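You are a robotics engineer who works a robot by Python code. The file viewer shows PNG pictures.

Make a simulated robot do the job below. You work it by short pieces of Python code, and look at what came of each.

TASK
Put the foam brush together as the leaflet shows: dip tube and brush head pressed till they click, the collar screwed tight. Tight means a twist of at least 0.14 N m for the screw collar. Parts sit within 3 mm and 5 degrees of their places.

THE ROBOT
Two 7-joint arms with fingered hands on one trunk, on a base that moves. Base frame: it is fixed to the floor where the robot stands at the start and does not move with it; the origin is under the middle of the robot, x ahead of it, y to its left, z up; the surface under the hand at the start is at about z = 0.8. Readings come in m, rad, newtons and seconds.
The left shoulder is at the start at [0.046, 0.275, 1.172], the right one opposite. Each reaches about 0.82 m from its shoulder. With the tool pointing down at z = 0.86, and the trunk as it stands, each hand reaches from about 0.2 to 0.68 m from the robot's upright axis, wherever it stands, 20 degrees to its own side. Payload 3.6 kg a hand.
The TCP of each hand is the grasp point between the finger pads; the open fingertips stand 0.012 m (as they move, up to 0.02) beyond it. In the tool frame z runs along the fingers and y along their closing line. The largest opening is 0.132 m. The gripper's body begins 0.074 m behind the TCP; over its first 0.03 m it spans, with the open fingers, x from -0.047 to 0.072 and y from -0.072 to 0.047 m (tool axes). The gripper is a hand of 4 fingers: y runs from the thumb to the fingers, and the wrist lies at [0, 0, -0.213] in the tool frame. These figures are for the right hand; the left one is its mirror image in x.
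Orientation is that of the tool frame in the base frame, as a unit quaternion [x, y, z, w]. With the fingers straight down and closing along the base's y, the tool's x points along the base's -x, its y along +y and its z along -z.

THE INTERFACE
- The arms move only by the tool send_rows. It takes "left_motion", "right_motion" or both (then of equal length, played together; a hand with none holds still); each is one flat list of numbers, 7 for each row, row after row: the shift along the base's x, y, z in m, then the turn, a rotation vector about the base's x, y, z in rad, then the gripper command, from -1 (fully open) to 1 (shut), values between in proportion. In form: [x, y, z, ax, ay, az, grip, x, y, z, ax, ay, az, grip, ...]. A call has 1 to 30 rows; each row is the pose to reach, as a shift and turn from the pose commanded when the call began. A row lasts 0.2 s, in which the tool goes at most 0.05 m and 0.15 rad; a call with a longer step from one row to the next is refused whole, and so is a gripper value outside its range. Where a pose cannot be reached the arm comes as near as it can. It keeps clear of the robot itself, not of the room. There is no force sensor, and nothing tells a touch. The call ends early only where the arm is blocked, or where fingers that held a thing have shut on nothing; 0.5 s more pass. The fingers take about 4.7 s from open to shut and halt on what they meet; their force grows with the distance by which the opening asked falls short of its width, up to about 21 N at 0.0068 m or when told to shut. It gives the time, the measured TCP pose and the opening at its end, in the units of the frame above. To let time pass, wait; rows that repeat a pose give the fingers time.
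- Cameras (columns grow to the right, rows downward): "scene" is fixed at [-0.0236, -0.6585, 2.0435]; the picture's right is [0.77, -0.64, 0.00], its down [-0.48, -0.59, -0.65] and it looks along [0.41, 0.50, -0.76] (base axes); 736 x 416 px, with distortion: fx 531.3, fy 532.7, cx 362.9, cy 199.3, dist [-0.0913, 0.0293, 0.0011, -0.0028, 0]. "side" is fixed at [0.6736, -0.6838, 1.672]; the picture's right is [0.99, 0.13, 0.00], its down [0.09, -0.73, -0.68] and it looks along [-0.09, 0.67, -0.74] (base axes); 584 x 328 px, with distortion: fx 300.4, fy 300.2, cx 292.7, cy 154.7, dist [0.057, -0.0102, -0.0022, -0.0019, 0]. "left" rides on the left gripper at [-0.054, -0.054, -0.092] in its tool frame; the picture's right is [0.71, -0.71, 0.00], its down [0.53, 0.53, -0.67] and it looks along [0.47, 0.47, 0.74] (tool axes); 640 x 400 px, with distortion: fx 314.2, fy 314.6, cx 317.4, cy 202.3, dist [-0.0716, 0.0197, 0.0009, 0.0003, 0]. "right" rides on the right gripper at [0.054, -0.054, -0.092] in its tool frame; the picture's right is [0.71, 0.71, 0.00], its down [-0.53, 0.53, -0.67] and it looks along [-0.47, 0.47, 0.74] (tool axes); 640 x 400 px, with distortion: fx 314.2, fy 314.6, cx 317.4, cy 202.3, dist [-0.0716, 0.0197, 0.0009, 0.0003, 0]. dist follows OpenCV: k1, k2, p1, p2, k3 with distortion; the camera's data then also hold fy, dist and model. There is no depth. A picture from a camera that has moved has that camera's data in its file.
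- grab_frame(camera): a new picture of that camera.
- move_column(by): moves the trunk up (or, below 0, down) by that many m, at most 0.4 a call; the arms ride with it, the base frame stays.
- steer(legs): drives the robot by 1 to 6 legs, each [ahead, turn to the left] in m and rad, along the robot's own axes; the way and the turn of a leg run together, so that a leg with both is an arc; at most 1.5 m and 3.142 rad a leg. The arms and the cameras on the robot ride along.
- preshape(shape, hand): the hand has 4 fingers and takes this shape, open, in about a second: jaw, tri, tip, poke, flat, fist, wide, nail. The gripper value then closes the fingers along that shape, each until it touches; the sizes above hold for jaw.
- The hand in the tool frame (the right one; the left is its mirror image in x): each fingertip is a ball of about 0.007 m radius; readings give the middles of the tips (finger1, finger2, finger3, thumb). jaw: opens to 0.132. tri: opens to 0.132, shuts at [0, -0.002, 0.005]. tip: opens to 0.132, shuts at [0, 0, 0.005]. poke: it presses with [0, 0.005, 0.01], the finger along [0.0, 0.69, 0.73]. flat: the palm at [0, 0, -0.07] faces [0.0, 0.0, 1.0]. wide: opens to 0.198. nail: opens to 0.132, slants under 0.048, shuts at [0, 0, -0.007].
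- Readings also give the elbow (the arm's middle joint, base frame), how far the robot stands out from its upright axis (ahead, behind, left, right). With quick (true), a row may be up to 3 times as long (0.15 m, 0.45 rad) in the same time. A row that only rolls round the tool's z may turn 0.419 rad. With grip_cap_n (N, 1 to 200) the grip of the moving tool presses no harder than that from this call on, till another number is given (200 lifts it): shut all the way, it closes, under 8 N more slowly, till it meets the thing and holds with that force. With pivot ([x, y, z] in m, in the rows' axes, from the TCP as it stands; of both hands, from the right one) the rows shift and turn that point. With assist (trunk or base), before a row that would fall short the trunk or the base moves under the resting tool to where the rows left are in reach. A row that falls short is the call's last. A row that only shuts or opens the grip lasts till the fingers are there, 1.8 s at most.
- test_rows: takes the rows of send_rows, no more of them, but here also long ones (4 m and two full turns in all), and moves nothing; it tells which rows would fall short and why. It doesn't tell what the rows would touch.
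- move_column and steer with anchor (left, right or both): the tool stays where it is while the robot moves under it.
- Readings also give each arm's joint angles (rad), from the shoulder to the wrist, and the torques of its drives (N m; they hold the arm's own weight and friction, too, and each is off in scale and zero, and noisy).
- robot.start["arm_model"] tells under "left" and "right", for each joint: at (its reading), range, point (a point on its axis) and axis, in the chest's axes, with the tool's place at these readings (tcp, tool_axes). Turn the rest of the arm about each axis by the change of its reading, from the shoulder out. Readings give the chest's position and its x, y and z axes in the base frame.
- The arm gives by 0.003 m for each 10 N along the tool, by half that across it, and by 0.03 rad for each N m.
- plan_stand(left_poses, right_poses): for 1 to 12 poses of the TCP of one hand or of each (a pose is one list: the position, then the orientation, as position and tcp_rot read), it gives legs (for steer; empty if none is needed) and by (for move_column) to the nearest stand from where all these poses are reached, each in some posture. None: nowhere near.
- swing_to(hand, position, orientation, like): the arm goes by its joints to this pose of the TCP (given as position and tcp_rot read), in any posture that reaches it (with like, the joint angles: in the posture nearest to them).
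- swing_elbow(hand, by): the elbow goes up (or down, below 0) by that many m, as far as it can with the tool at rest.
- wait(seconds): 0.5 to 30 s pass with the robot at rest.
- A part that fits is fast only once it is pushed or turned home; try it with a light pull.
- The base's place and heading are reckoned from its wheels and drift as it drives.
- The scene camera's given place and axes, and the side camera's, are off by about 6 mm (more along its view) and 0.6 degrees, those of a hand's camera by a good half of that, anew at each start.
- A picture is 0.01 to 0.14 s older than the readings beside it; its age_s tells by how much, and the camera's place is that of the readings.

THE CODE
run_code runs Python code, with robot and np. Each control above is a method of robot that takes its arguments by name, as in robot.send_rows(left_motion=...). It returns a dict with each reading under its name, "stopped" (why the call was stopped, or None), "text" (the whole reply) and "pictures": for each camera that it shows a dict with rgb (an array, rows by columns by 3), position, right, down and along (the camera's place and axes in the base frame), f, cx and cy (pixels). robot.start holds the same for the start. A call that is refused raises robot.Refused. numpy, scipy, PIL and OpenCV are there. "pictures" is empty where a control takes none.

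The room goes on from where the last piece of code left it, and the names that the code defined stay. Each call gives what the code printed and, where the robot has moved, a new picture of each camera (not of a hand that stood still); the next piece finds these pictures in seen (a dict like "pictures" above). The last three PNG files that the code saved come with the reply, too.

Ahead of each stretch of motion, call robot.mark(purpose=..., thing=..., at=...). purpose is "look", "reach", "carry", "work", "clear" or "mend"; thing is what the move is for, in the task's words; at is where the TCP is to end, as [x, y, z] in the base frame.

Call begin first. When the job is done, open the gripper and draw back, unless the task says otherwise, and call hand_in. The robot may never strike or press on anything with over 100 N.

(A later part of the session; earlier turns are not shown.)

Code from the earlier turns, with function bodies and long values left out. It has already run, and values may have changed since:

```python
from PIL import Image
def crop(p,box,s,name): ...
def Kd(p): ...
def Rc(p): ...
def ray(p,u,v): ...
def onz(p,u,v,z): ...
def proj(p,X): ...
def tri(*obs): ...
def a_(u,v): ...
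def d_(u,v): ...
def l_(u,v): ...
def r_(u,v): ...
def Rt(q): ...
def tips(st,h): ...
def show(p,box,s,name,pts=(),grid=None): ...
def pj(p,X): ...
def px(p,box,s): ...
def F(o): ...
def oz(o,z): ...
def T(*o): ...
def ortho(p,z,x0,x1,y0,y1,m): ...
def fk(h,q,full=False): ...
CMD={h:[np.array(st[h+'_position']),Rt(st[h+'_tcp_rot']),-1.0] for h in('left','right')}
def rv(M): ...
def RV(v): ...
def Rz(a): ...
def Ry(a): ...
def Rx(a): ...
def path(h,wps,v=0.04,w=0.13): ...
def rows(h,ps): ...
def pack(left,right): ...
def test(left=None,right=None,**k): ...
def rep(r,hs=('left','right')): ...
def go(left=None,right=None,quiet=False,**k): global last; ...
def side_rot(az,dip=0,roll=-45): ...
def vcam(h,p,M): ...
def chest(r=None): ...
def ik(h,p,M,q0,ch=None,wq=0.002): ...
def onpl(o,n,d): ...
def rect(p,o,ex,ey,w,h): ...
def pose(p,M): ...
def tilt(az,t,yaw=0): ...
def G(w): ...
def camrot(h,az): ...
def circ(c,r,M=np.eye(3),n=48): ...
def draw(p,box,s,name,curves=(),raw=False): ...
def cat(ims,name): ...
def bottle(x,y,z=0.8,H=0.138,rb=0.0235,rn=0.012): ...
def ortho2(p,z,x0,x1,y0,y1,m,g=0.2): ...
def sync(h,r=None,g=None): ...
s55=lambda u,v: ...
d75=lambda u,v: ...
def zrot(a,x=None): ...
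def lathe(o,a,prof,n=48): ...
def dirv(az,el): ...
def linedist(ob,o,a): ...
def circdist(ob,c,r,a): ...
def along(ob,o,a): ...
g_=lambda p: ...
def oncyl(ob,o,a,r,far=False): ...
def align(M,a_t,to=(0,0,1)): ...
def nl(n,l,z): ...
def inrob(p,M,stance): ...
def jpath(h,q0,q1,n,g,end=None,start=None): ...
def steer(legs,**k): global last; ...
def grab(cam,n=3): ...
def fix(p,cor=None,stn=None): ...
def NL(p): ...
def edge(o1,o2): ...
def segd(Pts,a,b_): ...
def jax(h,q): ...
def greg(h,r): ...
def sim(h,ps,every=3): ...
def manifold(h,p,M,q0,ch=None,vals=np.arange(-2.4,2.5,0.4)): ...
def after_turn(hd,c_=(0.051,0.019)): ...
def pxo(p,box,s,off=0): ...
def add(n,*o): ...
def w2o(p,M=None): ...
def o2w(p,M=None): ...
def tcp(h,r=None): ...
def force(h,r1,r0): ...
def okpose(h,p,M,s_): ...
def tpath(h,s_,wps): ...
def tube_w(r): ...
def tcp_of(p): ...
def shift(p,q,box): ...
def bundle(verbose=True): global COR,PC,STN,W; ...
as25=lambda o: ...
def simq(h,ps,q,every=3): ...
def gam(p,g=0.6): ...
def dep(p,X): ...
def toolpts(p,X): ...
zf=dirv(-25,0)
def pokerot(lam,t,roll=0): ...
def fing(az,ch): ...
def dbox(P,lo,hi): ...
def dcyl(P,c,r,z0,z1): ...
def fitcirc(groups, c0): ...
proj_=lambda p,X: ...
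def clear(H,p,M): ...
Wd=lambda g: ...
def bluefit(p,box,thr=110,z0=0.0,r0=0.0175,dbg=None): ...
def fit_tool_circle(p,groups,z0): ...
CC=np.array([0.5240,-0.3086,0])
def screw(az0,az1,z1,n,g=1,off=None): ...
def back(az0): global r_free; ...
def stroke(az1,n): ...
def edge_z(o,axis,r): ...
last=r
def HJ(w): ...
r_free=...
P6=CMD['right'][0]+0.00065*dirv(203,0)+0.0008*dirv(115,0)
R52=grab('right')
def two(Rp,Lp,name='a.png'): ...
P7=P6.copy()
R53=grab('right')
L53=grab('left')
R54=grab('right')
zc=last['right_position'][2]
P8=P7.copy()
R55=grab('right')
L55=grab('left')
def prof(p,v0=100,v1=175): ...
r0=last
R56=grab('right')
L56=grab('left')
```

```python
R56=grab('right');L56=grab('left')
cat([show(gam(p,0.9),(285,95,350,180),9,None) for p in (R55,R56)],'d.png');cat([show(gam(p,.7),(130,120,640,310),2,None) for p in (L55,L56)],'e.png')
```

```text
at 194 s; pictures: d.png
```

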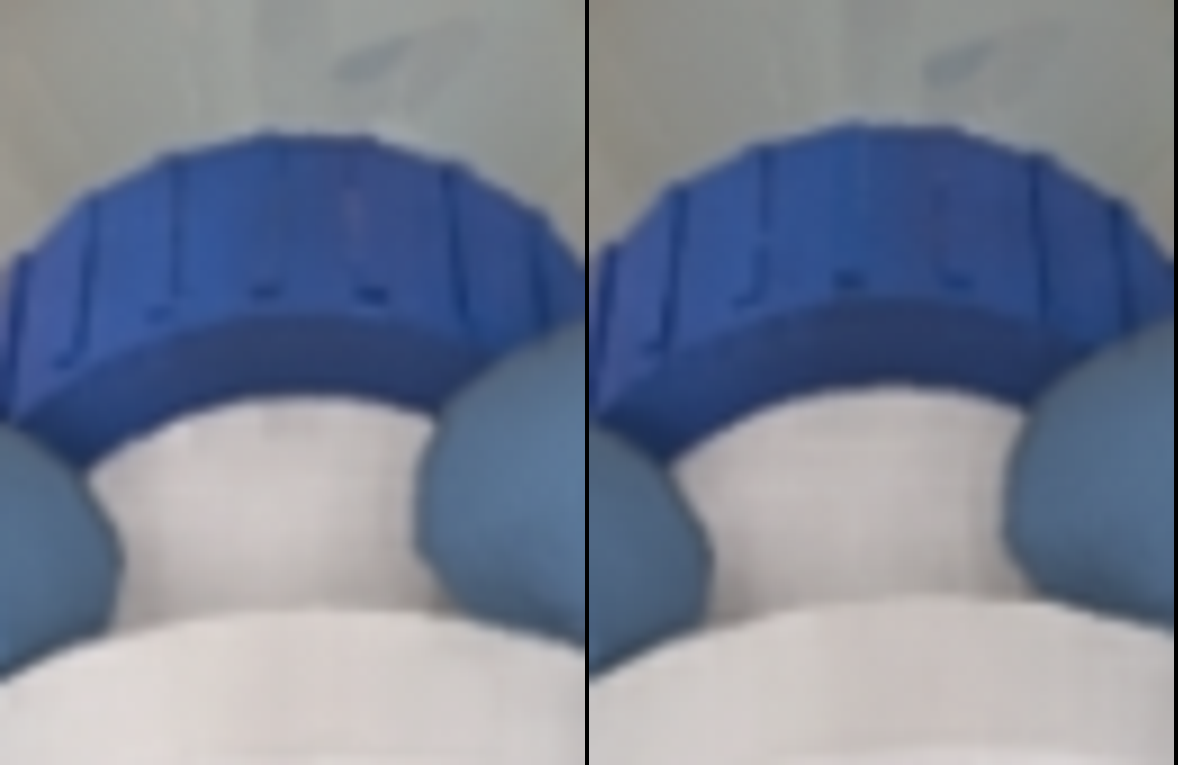

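```python
PE=np.array([0.58,-0.46,1.05])
robot.mark(purpose='clear',thing='brush head',at=list(map(float,PE)))
Pc=np.r_[CC[:2],P8[2]]+[-0.0005,0.0003,0]
ps=path('right',[(P8-[0,0,0.0005],None,None,-2),(None,None,G(0.045),-1),(Pc,None,G(0.076),-6),(np.r_[Pc[:2],1.028],None,None,-4),(PE,camrot('right',180),None,-5)])
t_=test(right=ps)['text'];print(t_)
if t_.startswith('every'):
    go(right=ps[:9],quiet=True);R57=grab('right');L57=grab('left')
    print(last['right_width'])
    if not last['stopped'] and last['right_width']>0.07: go(right=ps[9:])
    cat([show(gam(R57,0.9),(230,60,400,310),4,None),show(gam(L57,0.7),(520,100,640,350),4,None)],'a.png')
pl=CMD['left'][0]
psl=path('left',[(None,None,G(0.075),-5),(pl-zf*0.006+[0,0,0.004],None,G(0.092),-3),(pl-zf*0.022+[0,0,0.03],None,G(0.112),-4),(pl-zf*0.022+[0,0,0.09],None,G(0.128),-3),(pl-zf*0.022+[0,0,0.225],None,None,-5),(pl-zf*0.022+[0.03,0.12,0.235],None,None,-4)])
print(test(left=psl)['text']);sim('left',psl)
```

```text
every row is in reach
right fingertips at the last pose, as now bent (base frame): [[0.566, -0.447, 1.047], [0.592, -0.448, 1.048], [0.589, -0.47, 1.048], [0.568, -0.472, 1.048]]
0.0755
t 200.5 stopped None
right [ 0.5799 -0.4614  1.0517] err [-0.0001 -0.0014  0.0017] rot err [0.0015 0.0037 0.004 ] w 0.0756
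  q [1.408, 1.374, -1.028, 2.051, -1.307, 1.689, -2.683] tau [11.45, 3.11, 5.54, -0.5, -0.11, 0.08, 0.0] elbow [0.4651, -0.7248, 1.2252]
  tips [[0.0449, -0.0002, 0.0049], [0.0002, 0.0441, 0.0049], [-0.0448, -0.0003, 0.0052], [0.0001, -0.0441, 0.0051]]
base [0.1311, -0.2505, 0.227] chest [0.1351, -0.2509, 1.1487] [0.0286, 0.0066, 0.9996] [-0.425, 0.25]
left hand would fall short: row 18, 19, 20, 21, 22 (row 18: the arm would meet the robot's body; short by 0.024 m and 0.0 rad; another posture of the arm reaches the last pose; with assist the robot looks for a place from which the rows are in reach)
left fingertips at the last pose, as now bent (base frame): [[0.554, -0.162, 1.069], [0.534, -0.208, 1.068], [0.538, -0.208, 1.118], [0.558, -0.165, 1.117]]
[ 1.38 -0.02 -2.04  1.67 -0.4  -1.49 -0.17] 0.0 elbow [ 0.403 -0.005  1.056] wrist [ 0.34  -0.224  0.878]
[ 1.38 -0.02 -2.04  1.67 -0.4  -1.49 -0.17] 0.0 elbow [ 0.403 -0.005  1.056] wrist [ 0.34  -0.224  0.878]
[ 1.39 -0.02 -2.04  1.7  -0.4  -1.5  -0.17] 0.0 elbow [ 0.404 -0.003  1.058] wrist [ 0.336 -0.222  0.881]
[ 1.41  0.01 -2.03  1.77 -0.39 -1.54 -0.2 ] 0.0 elbow [0.407 0.001 1.066] wrist [ 0.327 -0.218  0.895]
[ 1.47  0.05 -1.98  1.89 -0.35 -1.59 -0.24] 0.0 elbow [0.414 0.008 1.087] wrist [ 0.32  -0.215  0.928]
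[ 1.58  0.12 -1.84  2.04 -0.23 -1.61 -0.32] 0.0 elbow [0.423 0.019 1.132] wrist [ 0.32  -0.215  0.995]
[ 1.71  0.22 -1.66  2.17 -0.05 -1.61 -0.41] 0.0 elbow [0.424 0.032 1.186] wrist [ 0.32  -0.215  1.076]
[ 1.74  0.46 -1.64  2.32 -0.04 -1.51 -0.42] 0.0 elbow [0.412 0.103 1.216] wrist [ 0.335 -0.155  1.108]
[ 1.72  0.69 -1.69  2.4  -0.11 -1.36 -0.4 ] 0.0 elbow [0.385 0.169 1.228] wrist [ 0.35  -0.095  1.113]
at 201 s; pictures: scene, right, side, a.png
```

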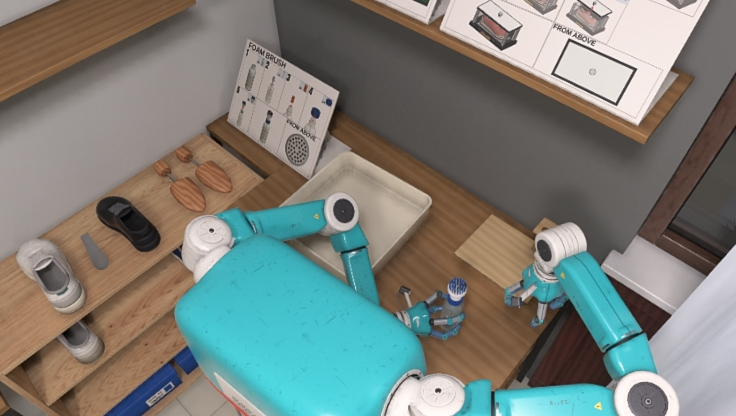

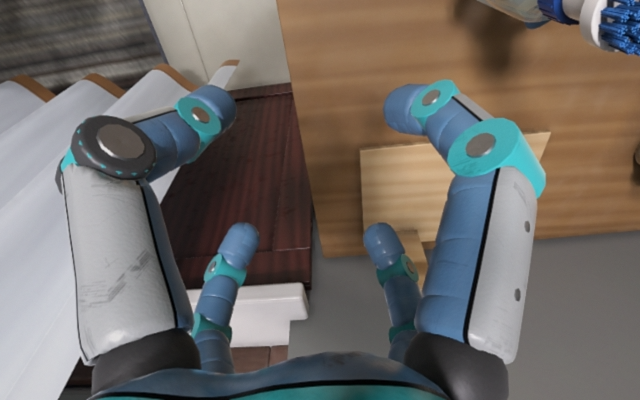

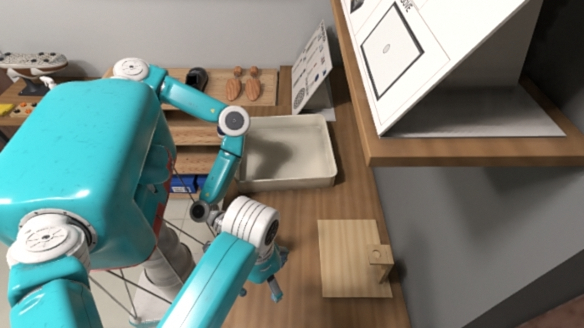

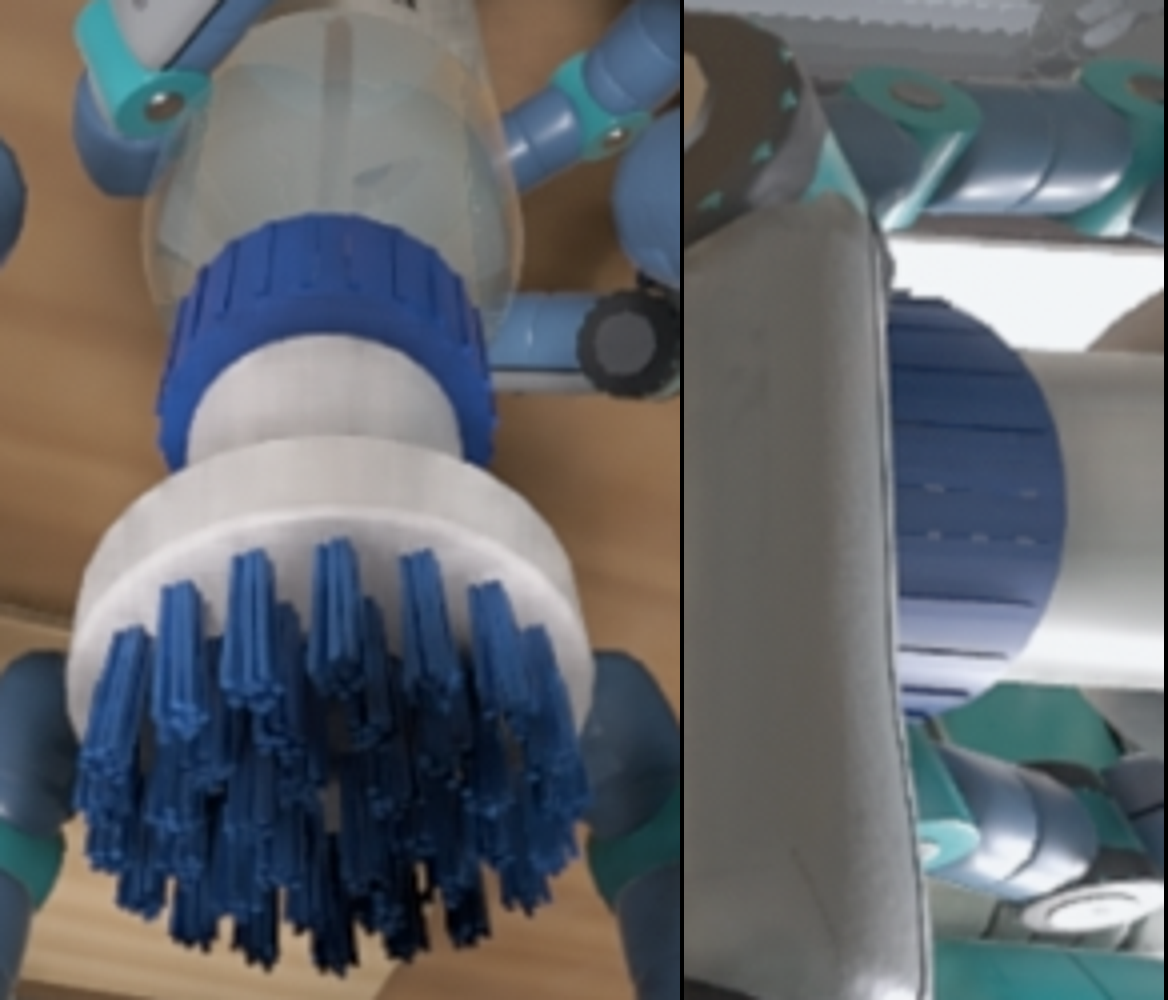

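```python
BA=np.array([0.5235,-0.3098,0])
def HL(w): H=HJ(w).copy();H[:,0]*=-1;return H
def clL(p,M,g):
    H=HL(Wd(g));P=p+H[:,:3]@M.T;r=H[:,3]
    return np.array([np.minimum(dcyl(P,BA,0.025,0.8,0.91),dcyl(P,BA,0.022,0.8,0.997))-r,P[:,2]-r-0.8015]).min(1)
def orb(az,back,z): return np.r_[(pl-zf*0.009-dirv(az,0)*back)[:2],z]
psl=path('left',[(None,None,G(0.075),-5),(pl-zf*0.004+[0,0,0.004],None,G(0.092),-3),(orb(-28,0.013,0.895),side_rot(-28,5,135),G(0.112),-4),(orb(-45,0.04,0.96),side_rot(-45,8,135),G(0.12),-4),(orb(-55,0.13,1.0),side_rot(-55,12,135),None,-4)])
print(test(left=psl)['text']);sim('left',psl)
print(np.array([clL(*x) for x in psl]).round(3).T)
```

```text
every row is in reach
left fingertips at the last pose, as now bent (base frame): [[0.469, -0.187, 0.975], [0.428, -0.217, 0.974], [0.435, -0.224, 1.022], [0.474, -0.197, 1.021]]
[ 1.38 -0.02 -2.04  1.67 -0.4  -1.49 -0.17] 0.0 elbow [ 0.403 -0.005  1.056] wrist [ 0.34  -0.224  0.878]
[ 1.38 -0.02 -2.04  1.67 -0.4  -1.49 -0.17] 0.0 elbow [ 0.403 -0.005  1.056] wrist [ 0.34  -0.224  0.878]
[ 1.39 -0.02 -2.04  1.69 -0.4  -1.5  -0.17] 0.0 elbow [ 0.404 -0.004  1.058] wrist [ 0.337 -0.223  0.881]
[ 1.42  0.02 -2.03  1.79 -0.4  -1.52 -0.19] 0.0 elbow [0.409 0.005 1.071] wrist [ 0.33  -0.213  0.898]
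[ 1.52  0.12 -2.02  1.95 -0.41 -1.47 -0.19] 0.0 elbow [0.419 0.028 1.107] wrist [ 0.329 -0.185  0.933]
[ 1.69  0.33 -2.04  2.15 -0.49 -1.24 -0.12] 0.0 elbow [0.421 0.074 1.179] wrist [ 0.346 -0.132  0.99 ]
[ 1.79  0.59 -2.14  2.39 -0.64 -1.09 -0.06] 0.0 elbow [0.397 0.14  1.233] wrist [ 0.333 -0.057  1.031]
[ 1.83  0.69 -2.18  2.45 -0.72 -1.01 -0.03] 0.0 elbow [0.382 0.164 1.25 ] wrist [ 0.33  -0.033  1.044]
[[-0.01  -0.01  -0.008 -0.005 -0.001  0.001  0.002  0.004  0.005  0.008  0.01   0.013  0.014  0.017  0.02   0.026  0.04   0.06   0.082  0.105]
 [ 0.021  0.021  0.019  0.017  0.014  0.014  0.015  0.015  0.022  0.029  0.036  0.042  0.057  0.073  0.088  0.104  0.114  0.124  0.134  0.144]]
at 201 s; pictures: scene, side
```

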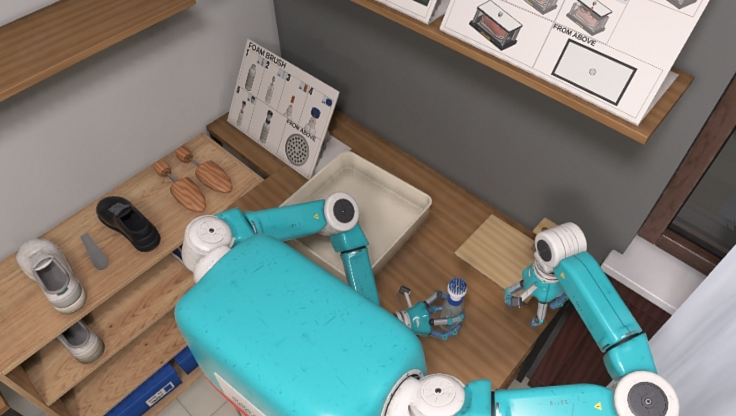

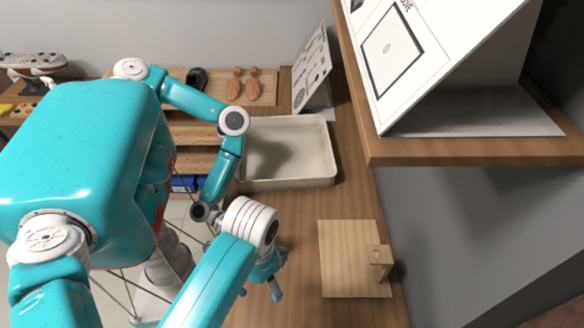

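```python
PLE=orb(-55,0.115,0.995)
robot.mark(purpose='clear',thing='foam brush',at=list(map(float,PLE)))
L58=grab('left')
go(left=path('left',[(None,None,G(0.056),-1),(None,None,G(0.078),-4),(pl-zf*0.003+[0,0,0.003],None,G(0.10),-4)]))
L59=grab('left');cat([show(gam(p,.8),(0,0,640,400),1.4,None) for p in (L58,L59)],'a.png')
```

```text
t 203.8 stopped None
left [ 0.5299 -0.3112  0.8623] err [ 0.0007  0.0011 -0.0002] rot err [ 0.0006 -0.0026 -0.0002] w 0.097
  q [1.391, -0.009, -2.04, 1.709, -0.4, -1.504, -0.175] tau [12.21, 2.32, 5.55, 1.52, -0.37, -0.33, 0.06] elbow [0.4051, -0.0007, 1.0585]
  tips [[-0.0558, -0.0003, 0.0062], [-0.0002, 0.0567, 0.0041], [0.0572, 0.0001, 0.0057], [0.0, -0.0557, 0.005]]
base [0.1311, -0.2505, 0.227] chest [0.1352, -0.2509, 1.1487] [0.0286, 0.0066, 0.9996] [-0.425, 0.25]
at 204 s; pictures: scene, left, side, a.png
```

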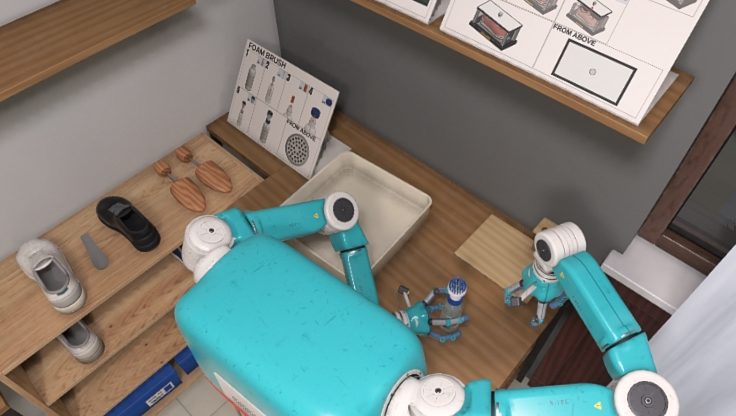

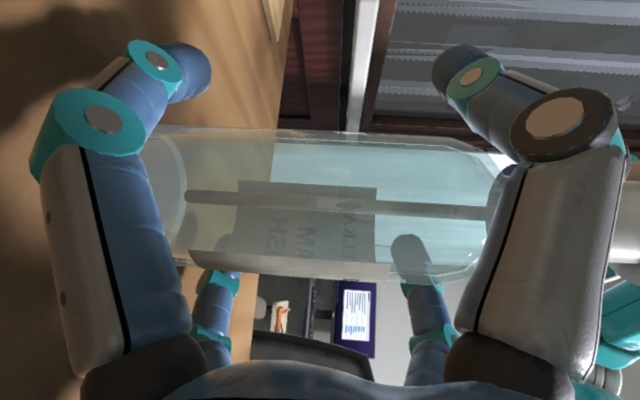

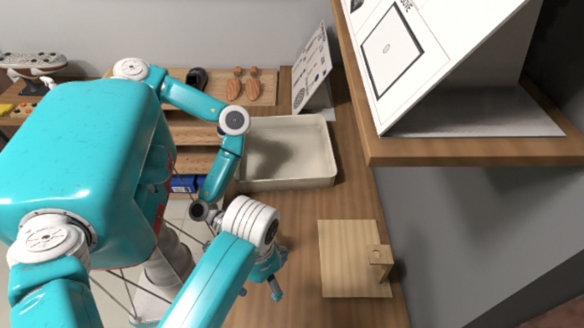

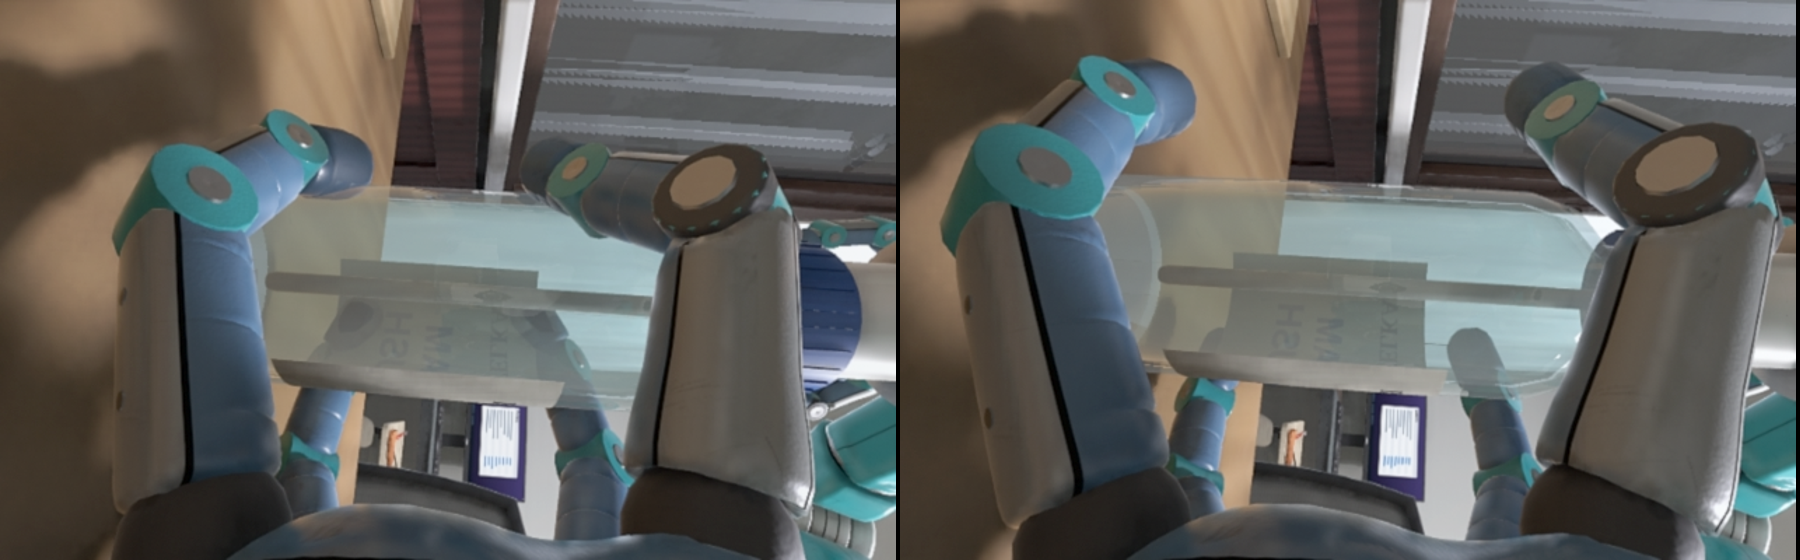

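```python
psl=path('left',[(orb(-28,0.013,0.895),side_rot(-28,5,135),G(0.12),-4),(orb(-45,0.04,0.96),side_rot(-45,8,135),G(0.125),-5),(PLE,side_rot(-55,12,135),None,-4)])
t_=test(left=psl)['text'];print(t_);cl=np.array([clL(*x) for x in psl]);print(cl.min(0))
if t_.startswith('every') and cl.min()>0.005: go(left=psl)
```

```text
every row is in reach
left fingertips at the last pose, as now bent (base frame): [[0.489, -0.189, 0.955], [0.423, -0.235, 0.954], [0.433, -0.249, 1.033], [0.498, -0.203, 1.032]]
[0.0076 0.02  ]
t 206.9 stopped None
left [ 0.4572 -0.2146  0.9953] err [-0.0006  0.001   0.0003] rot err [-0.0012 -0.0038  0.0031] w 0.1234
  q [1.819, 0.649, -2.155, 2.412, -0.691, -1.018, -0.031] tau [11.85, 3.82, 4.35, 1.03, -0.33, -0.35, 0.11] elbow [0.3876, 0.1518, 1.2458]
  tips [[-0.0686, 0.0004, 0.0038], [0.0004, 0.069, 0.0054], [0.0696, -0.0002, 0.0051], [-0.0002, -0.069, 0.0049]]
base [0.1311, -0.2505, 0.227] chest [0.1352, -0.2512, 1.1493] [0.0285, 0.0063, 0.9996] [-0.425, 0.25]
at 207 s; pictures: scene, left, side
```

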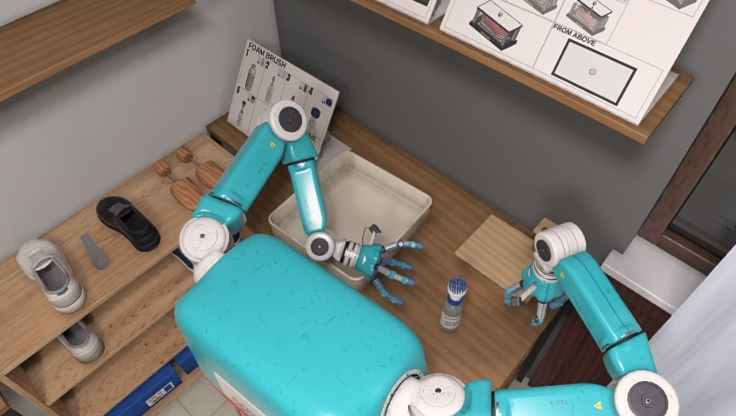

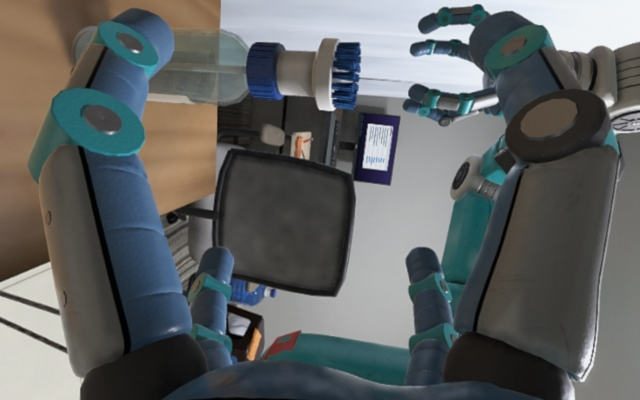

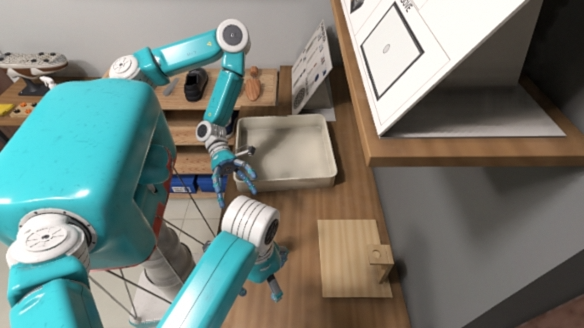

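```python
L60=grab('left');S14=grab('scene');D15=grab('side')
Image.fromarray(np.rot90(show(gam(L60,.8),(60,0,460,200),3,None))).save('a.png')
cat([show(S14,(220,30,350,185),6,None),show(S14,(420,255,490,348),10,None)],'b.png')
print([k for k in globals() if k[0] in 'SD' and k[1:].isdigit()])
s0=robot.start['pictures']['scene']
Image.fromarray(np.vstack([show(s0,(0,0,736,416),1.6,None),show(S14,(0,0,736,416),1.6,None)])).save('c.png')
```

```text
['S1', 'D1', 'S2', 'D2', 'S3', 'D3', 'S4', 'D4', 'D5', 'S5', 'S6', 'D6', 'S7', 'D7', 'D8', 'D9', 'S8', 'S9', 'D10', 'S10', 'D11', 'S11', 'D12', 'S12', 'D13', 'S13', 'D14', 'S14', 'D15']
at 207 s; pictures: a.png, b.png, c.png
```

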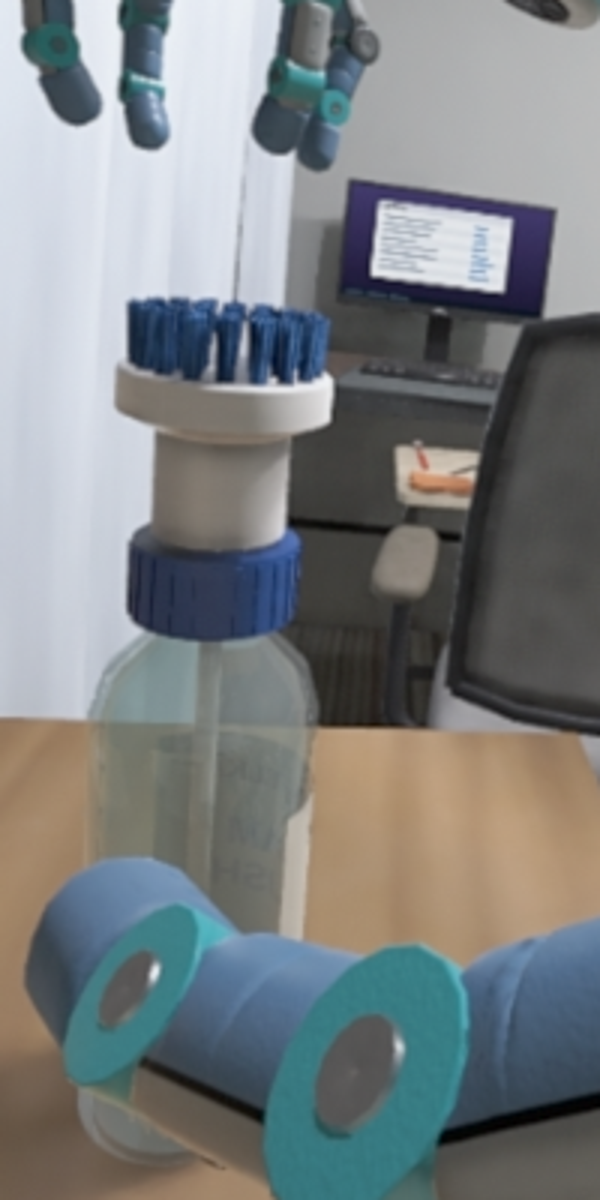

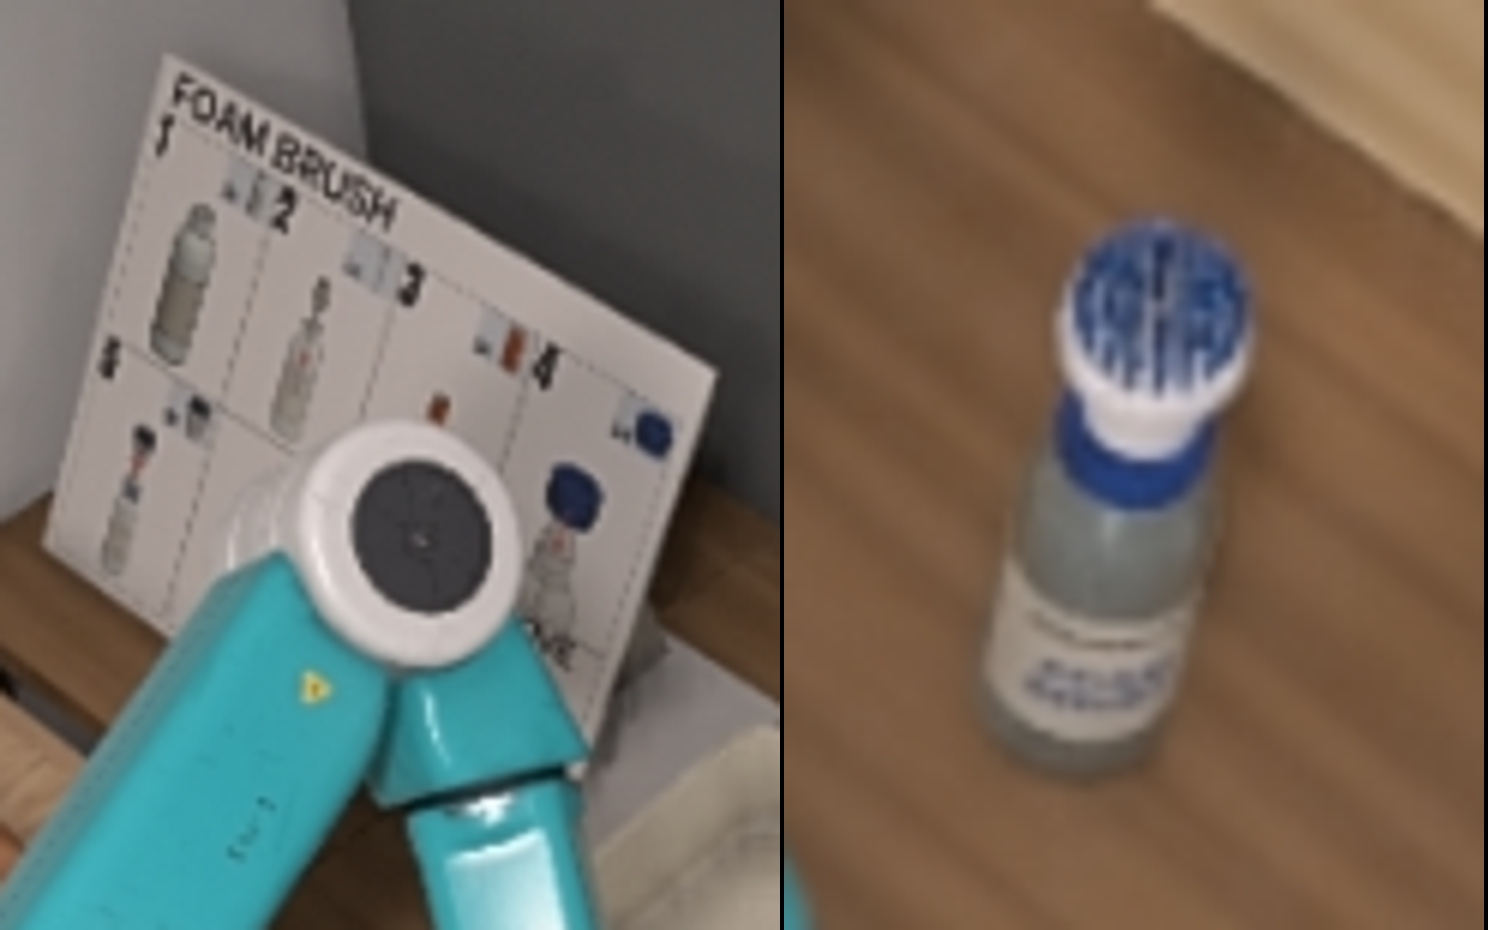

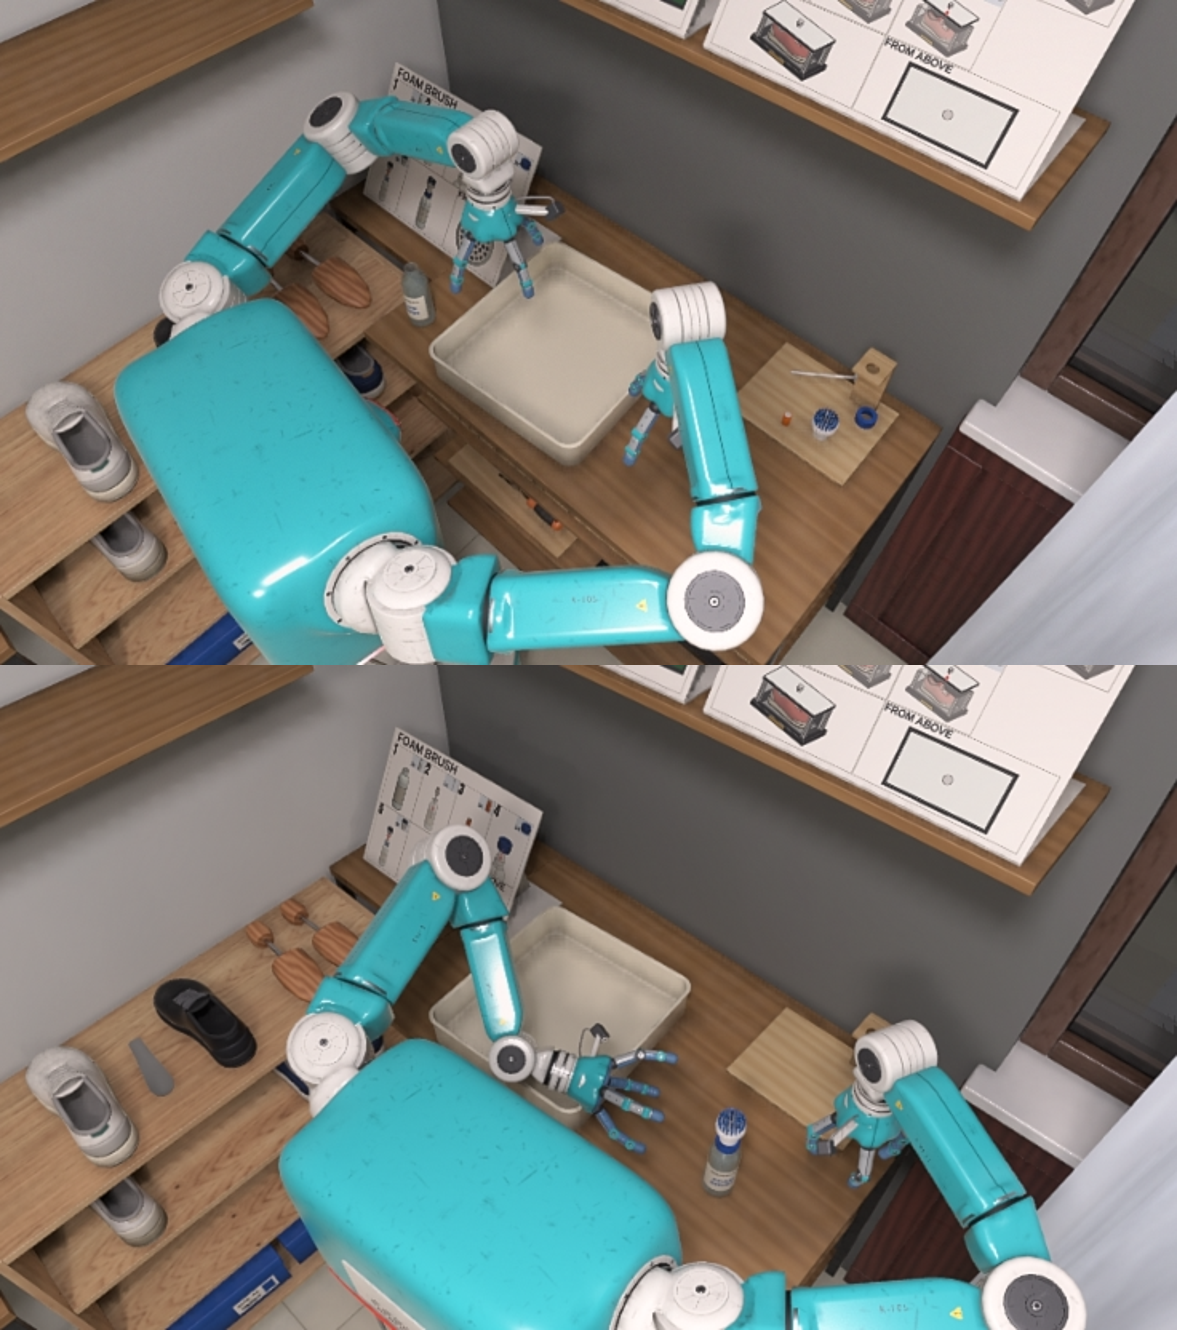

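Request:
hand_in()

```text
Handed in.
```

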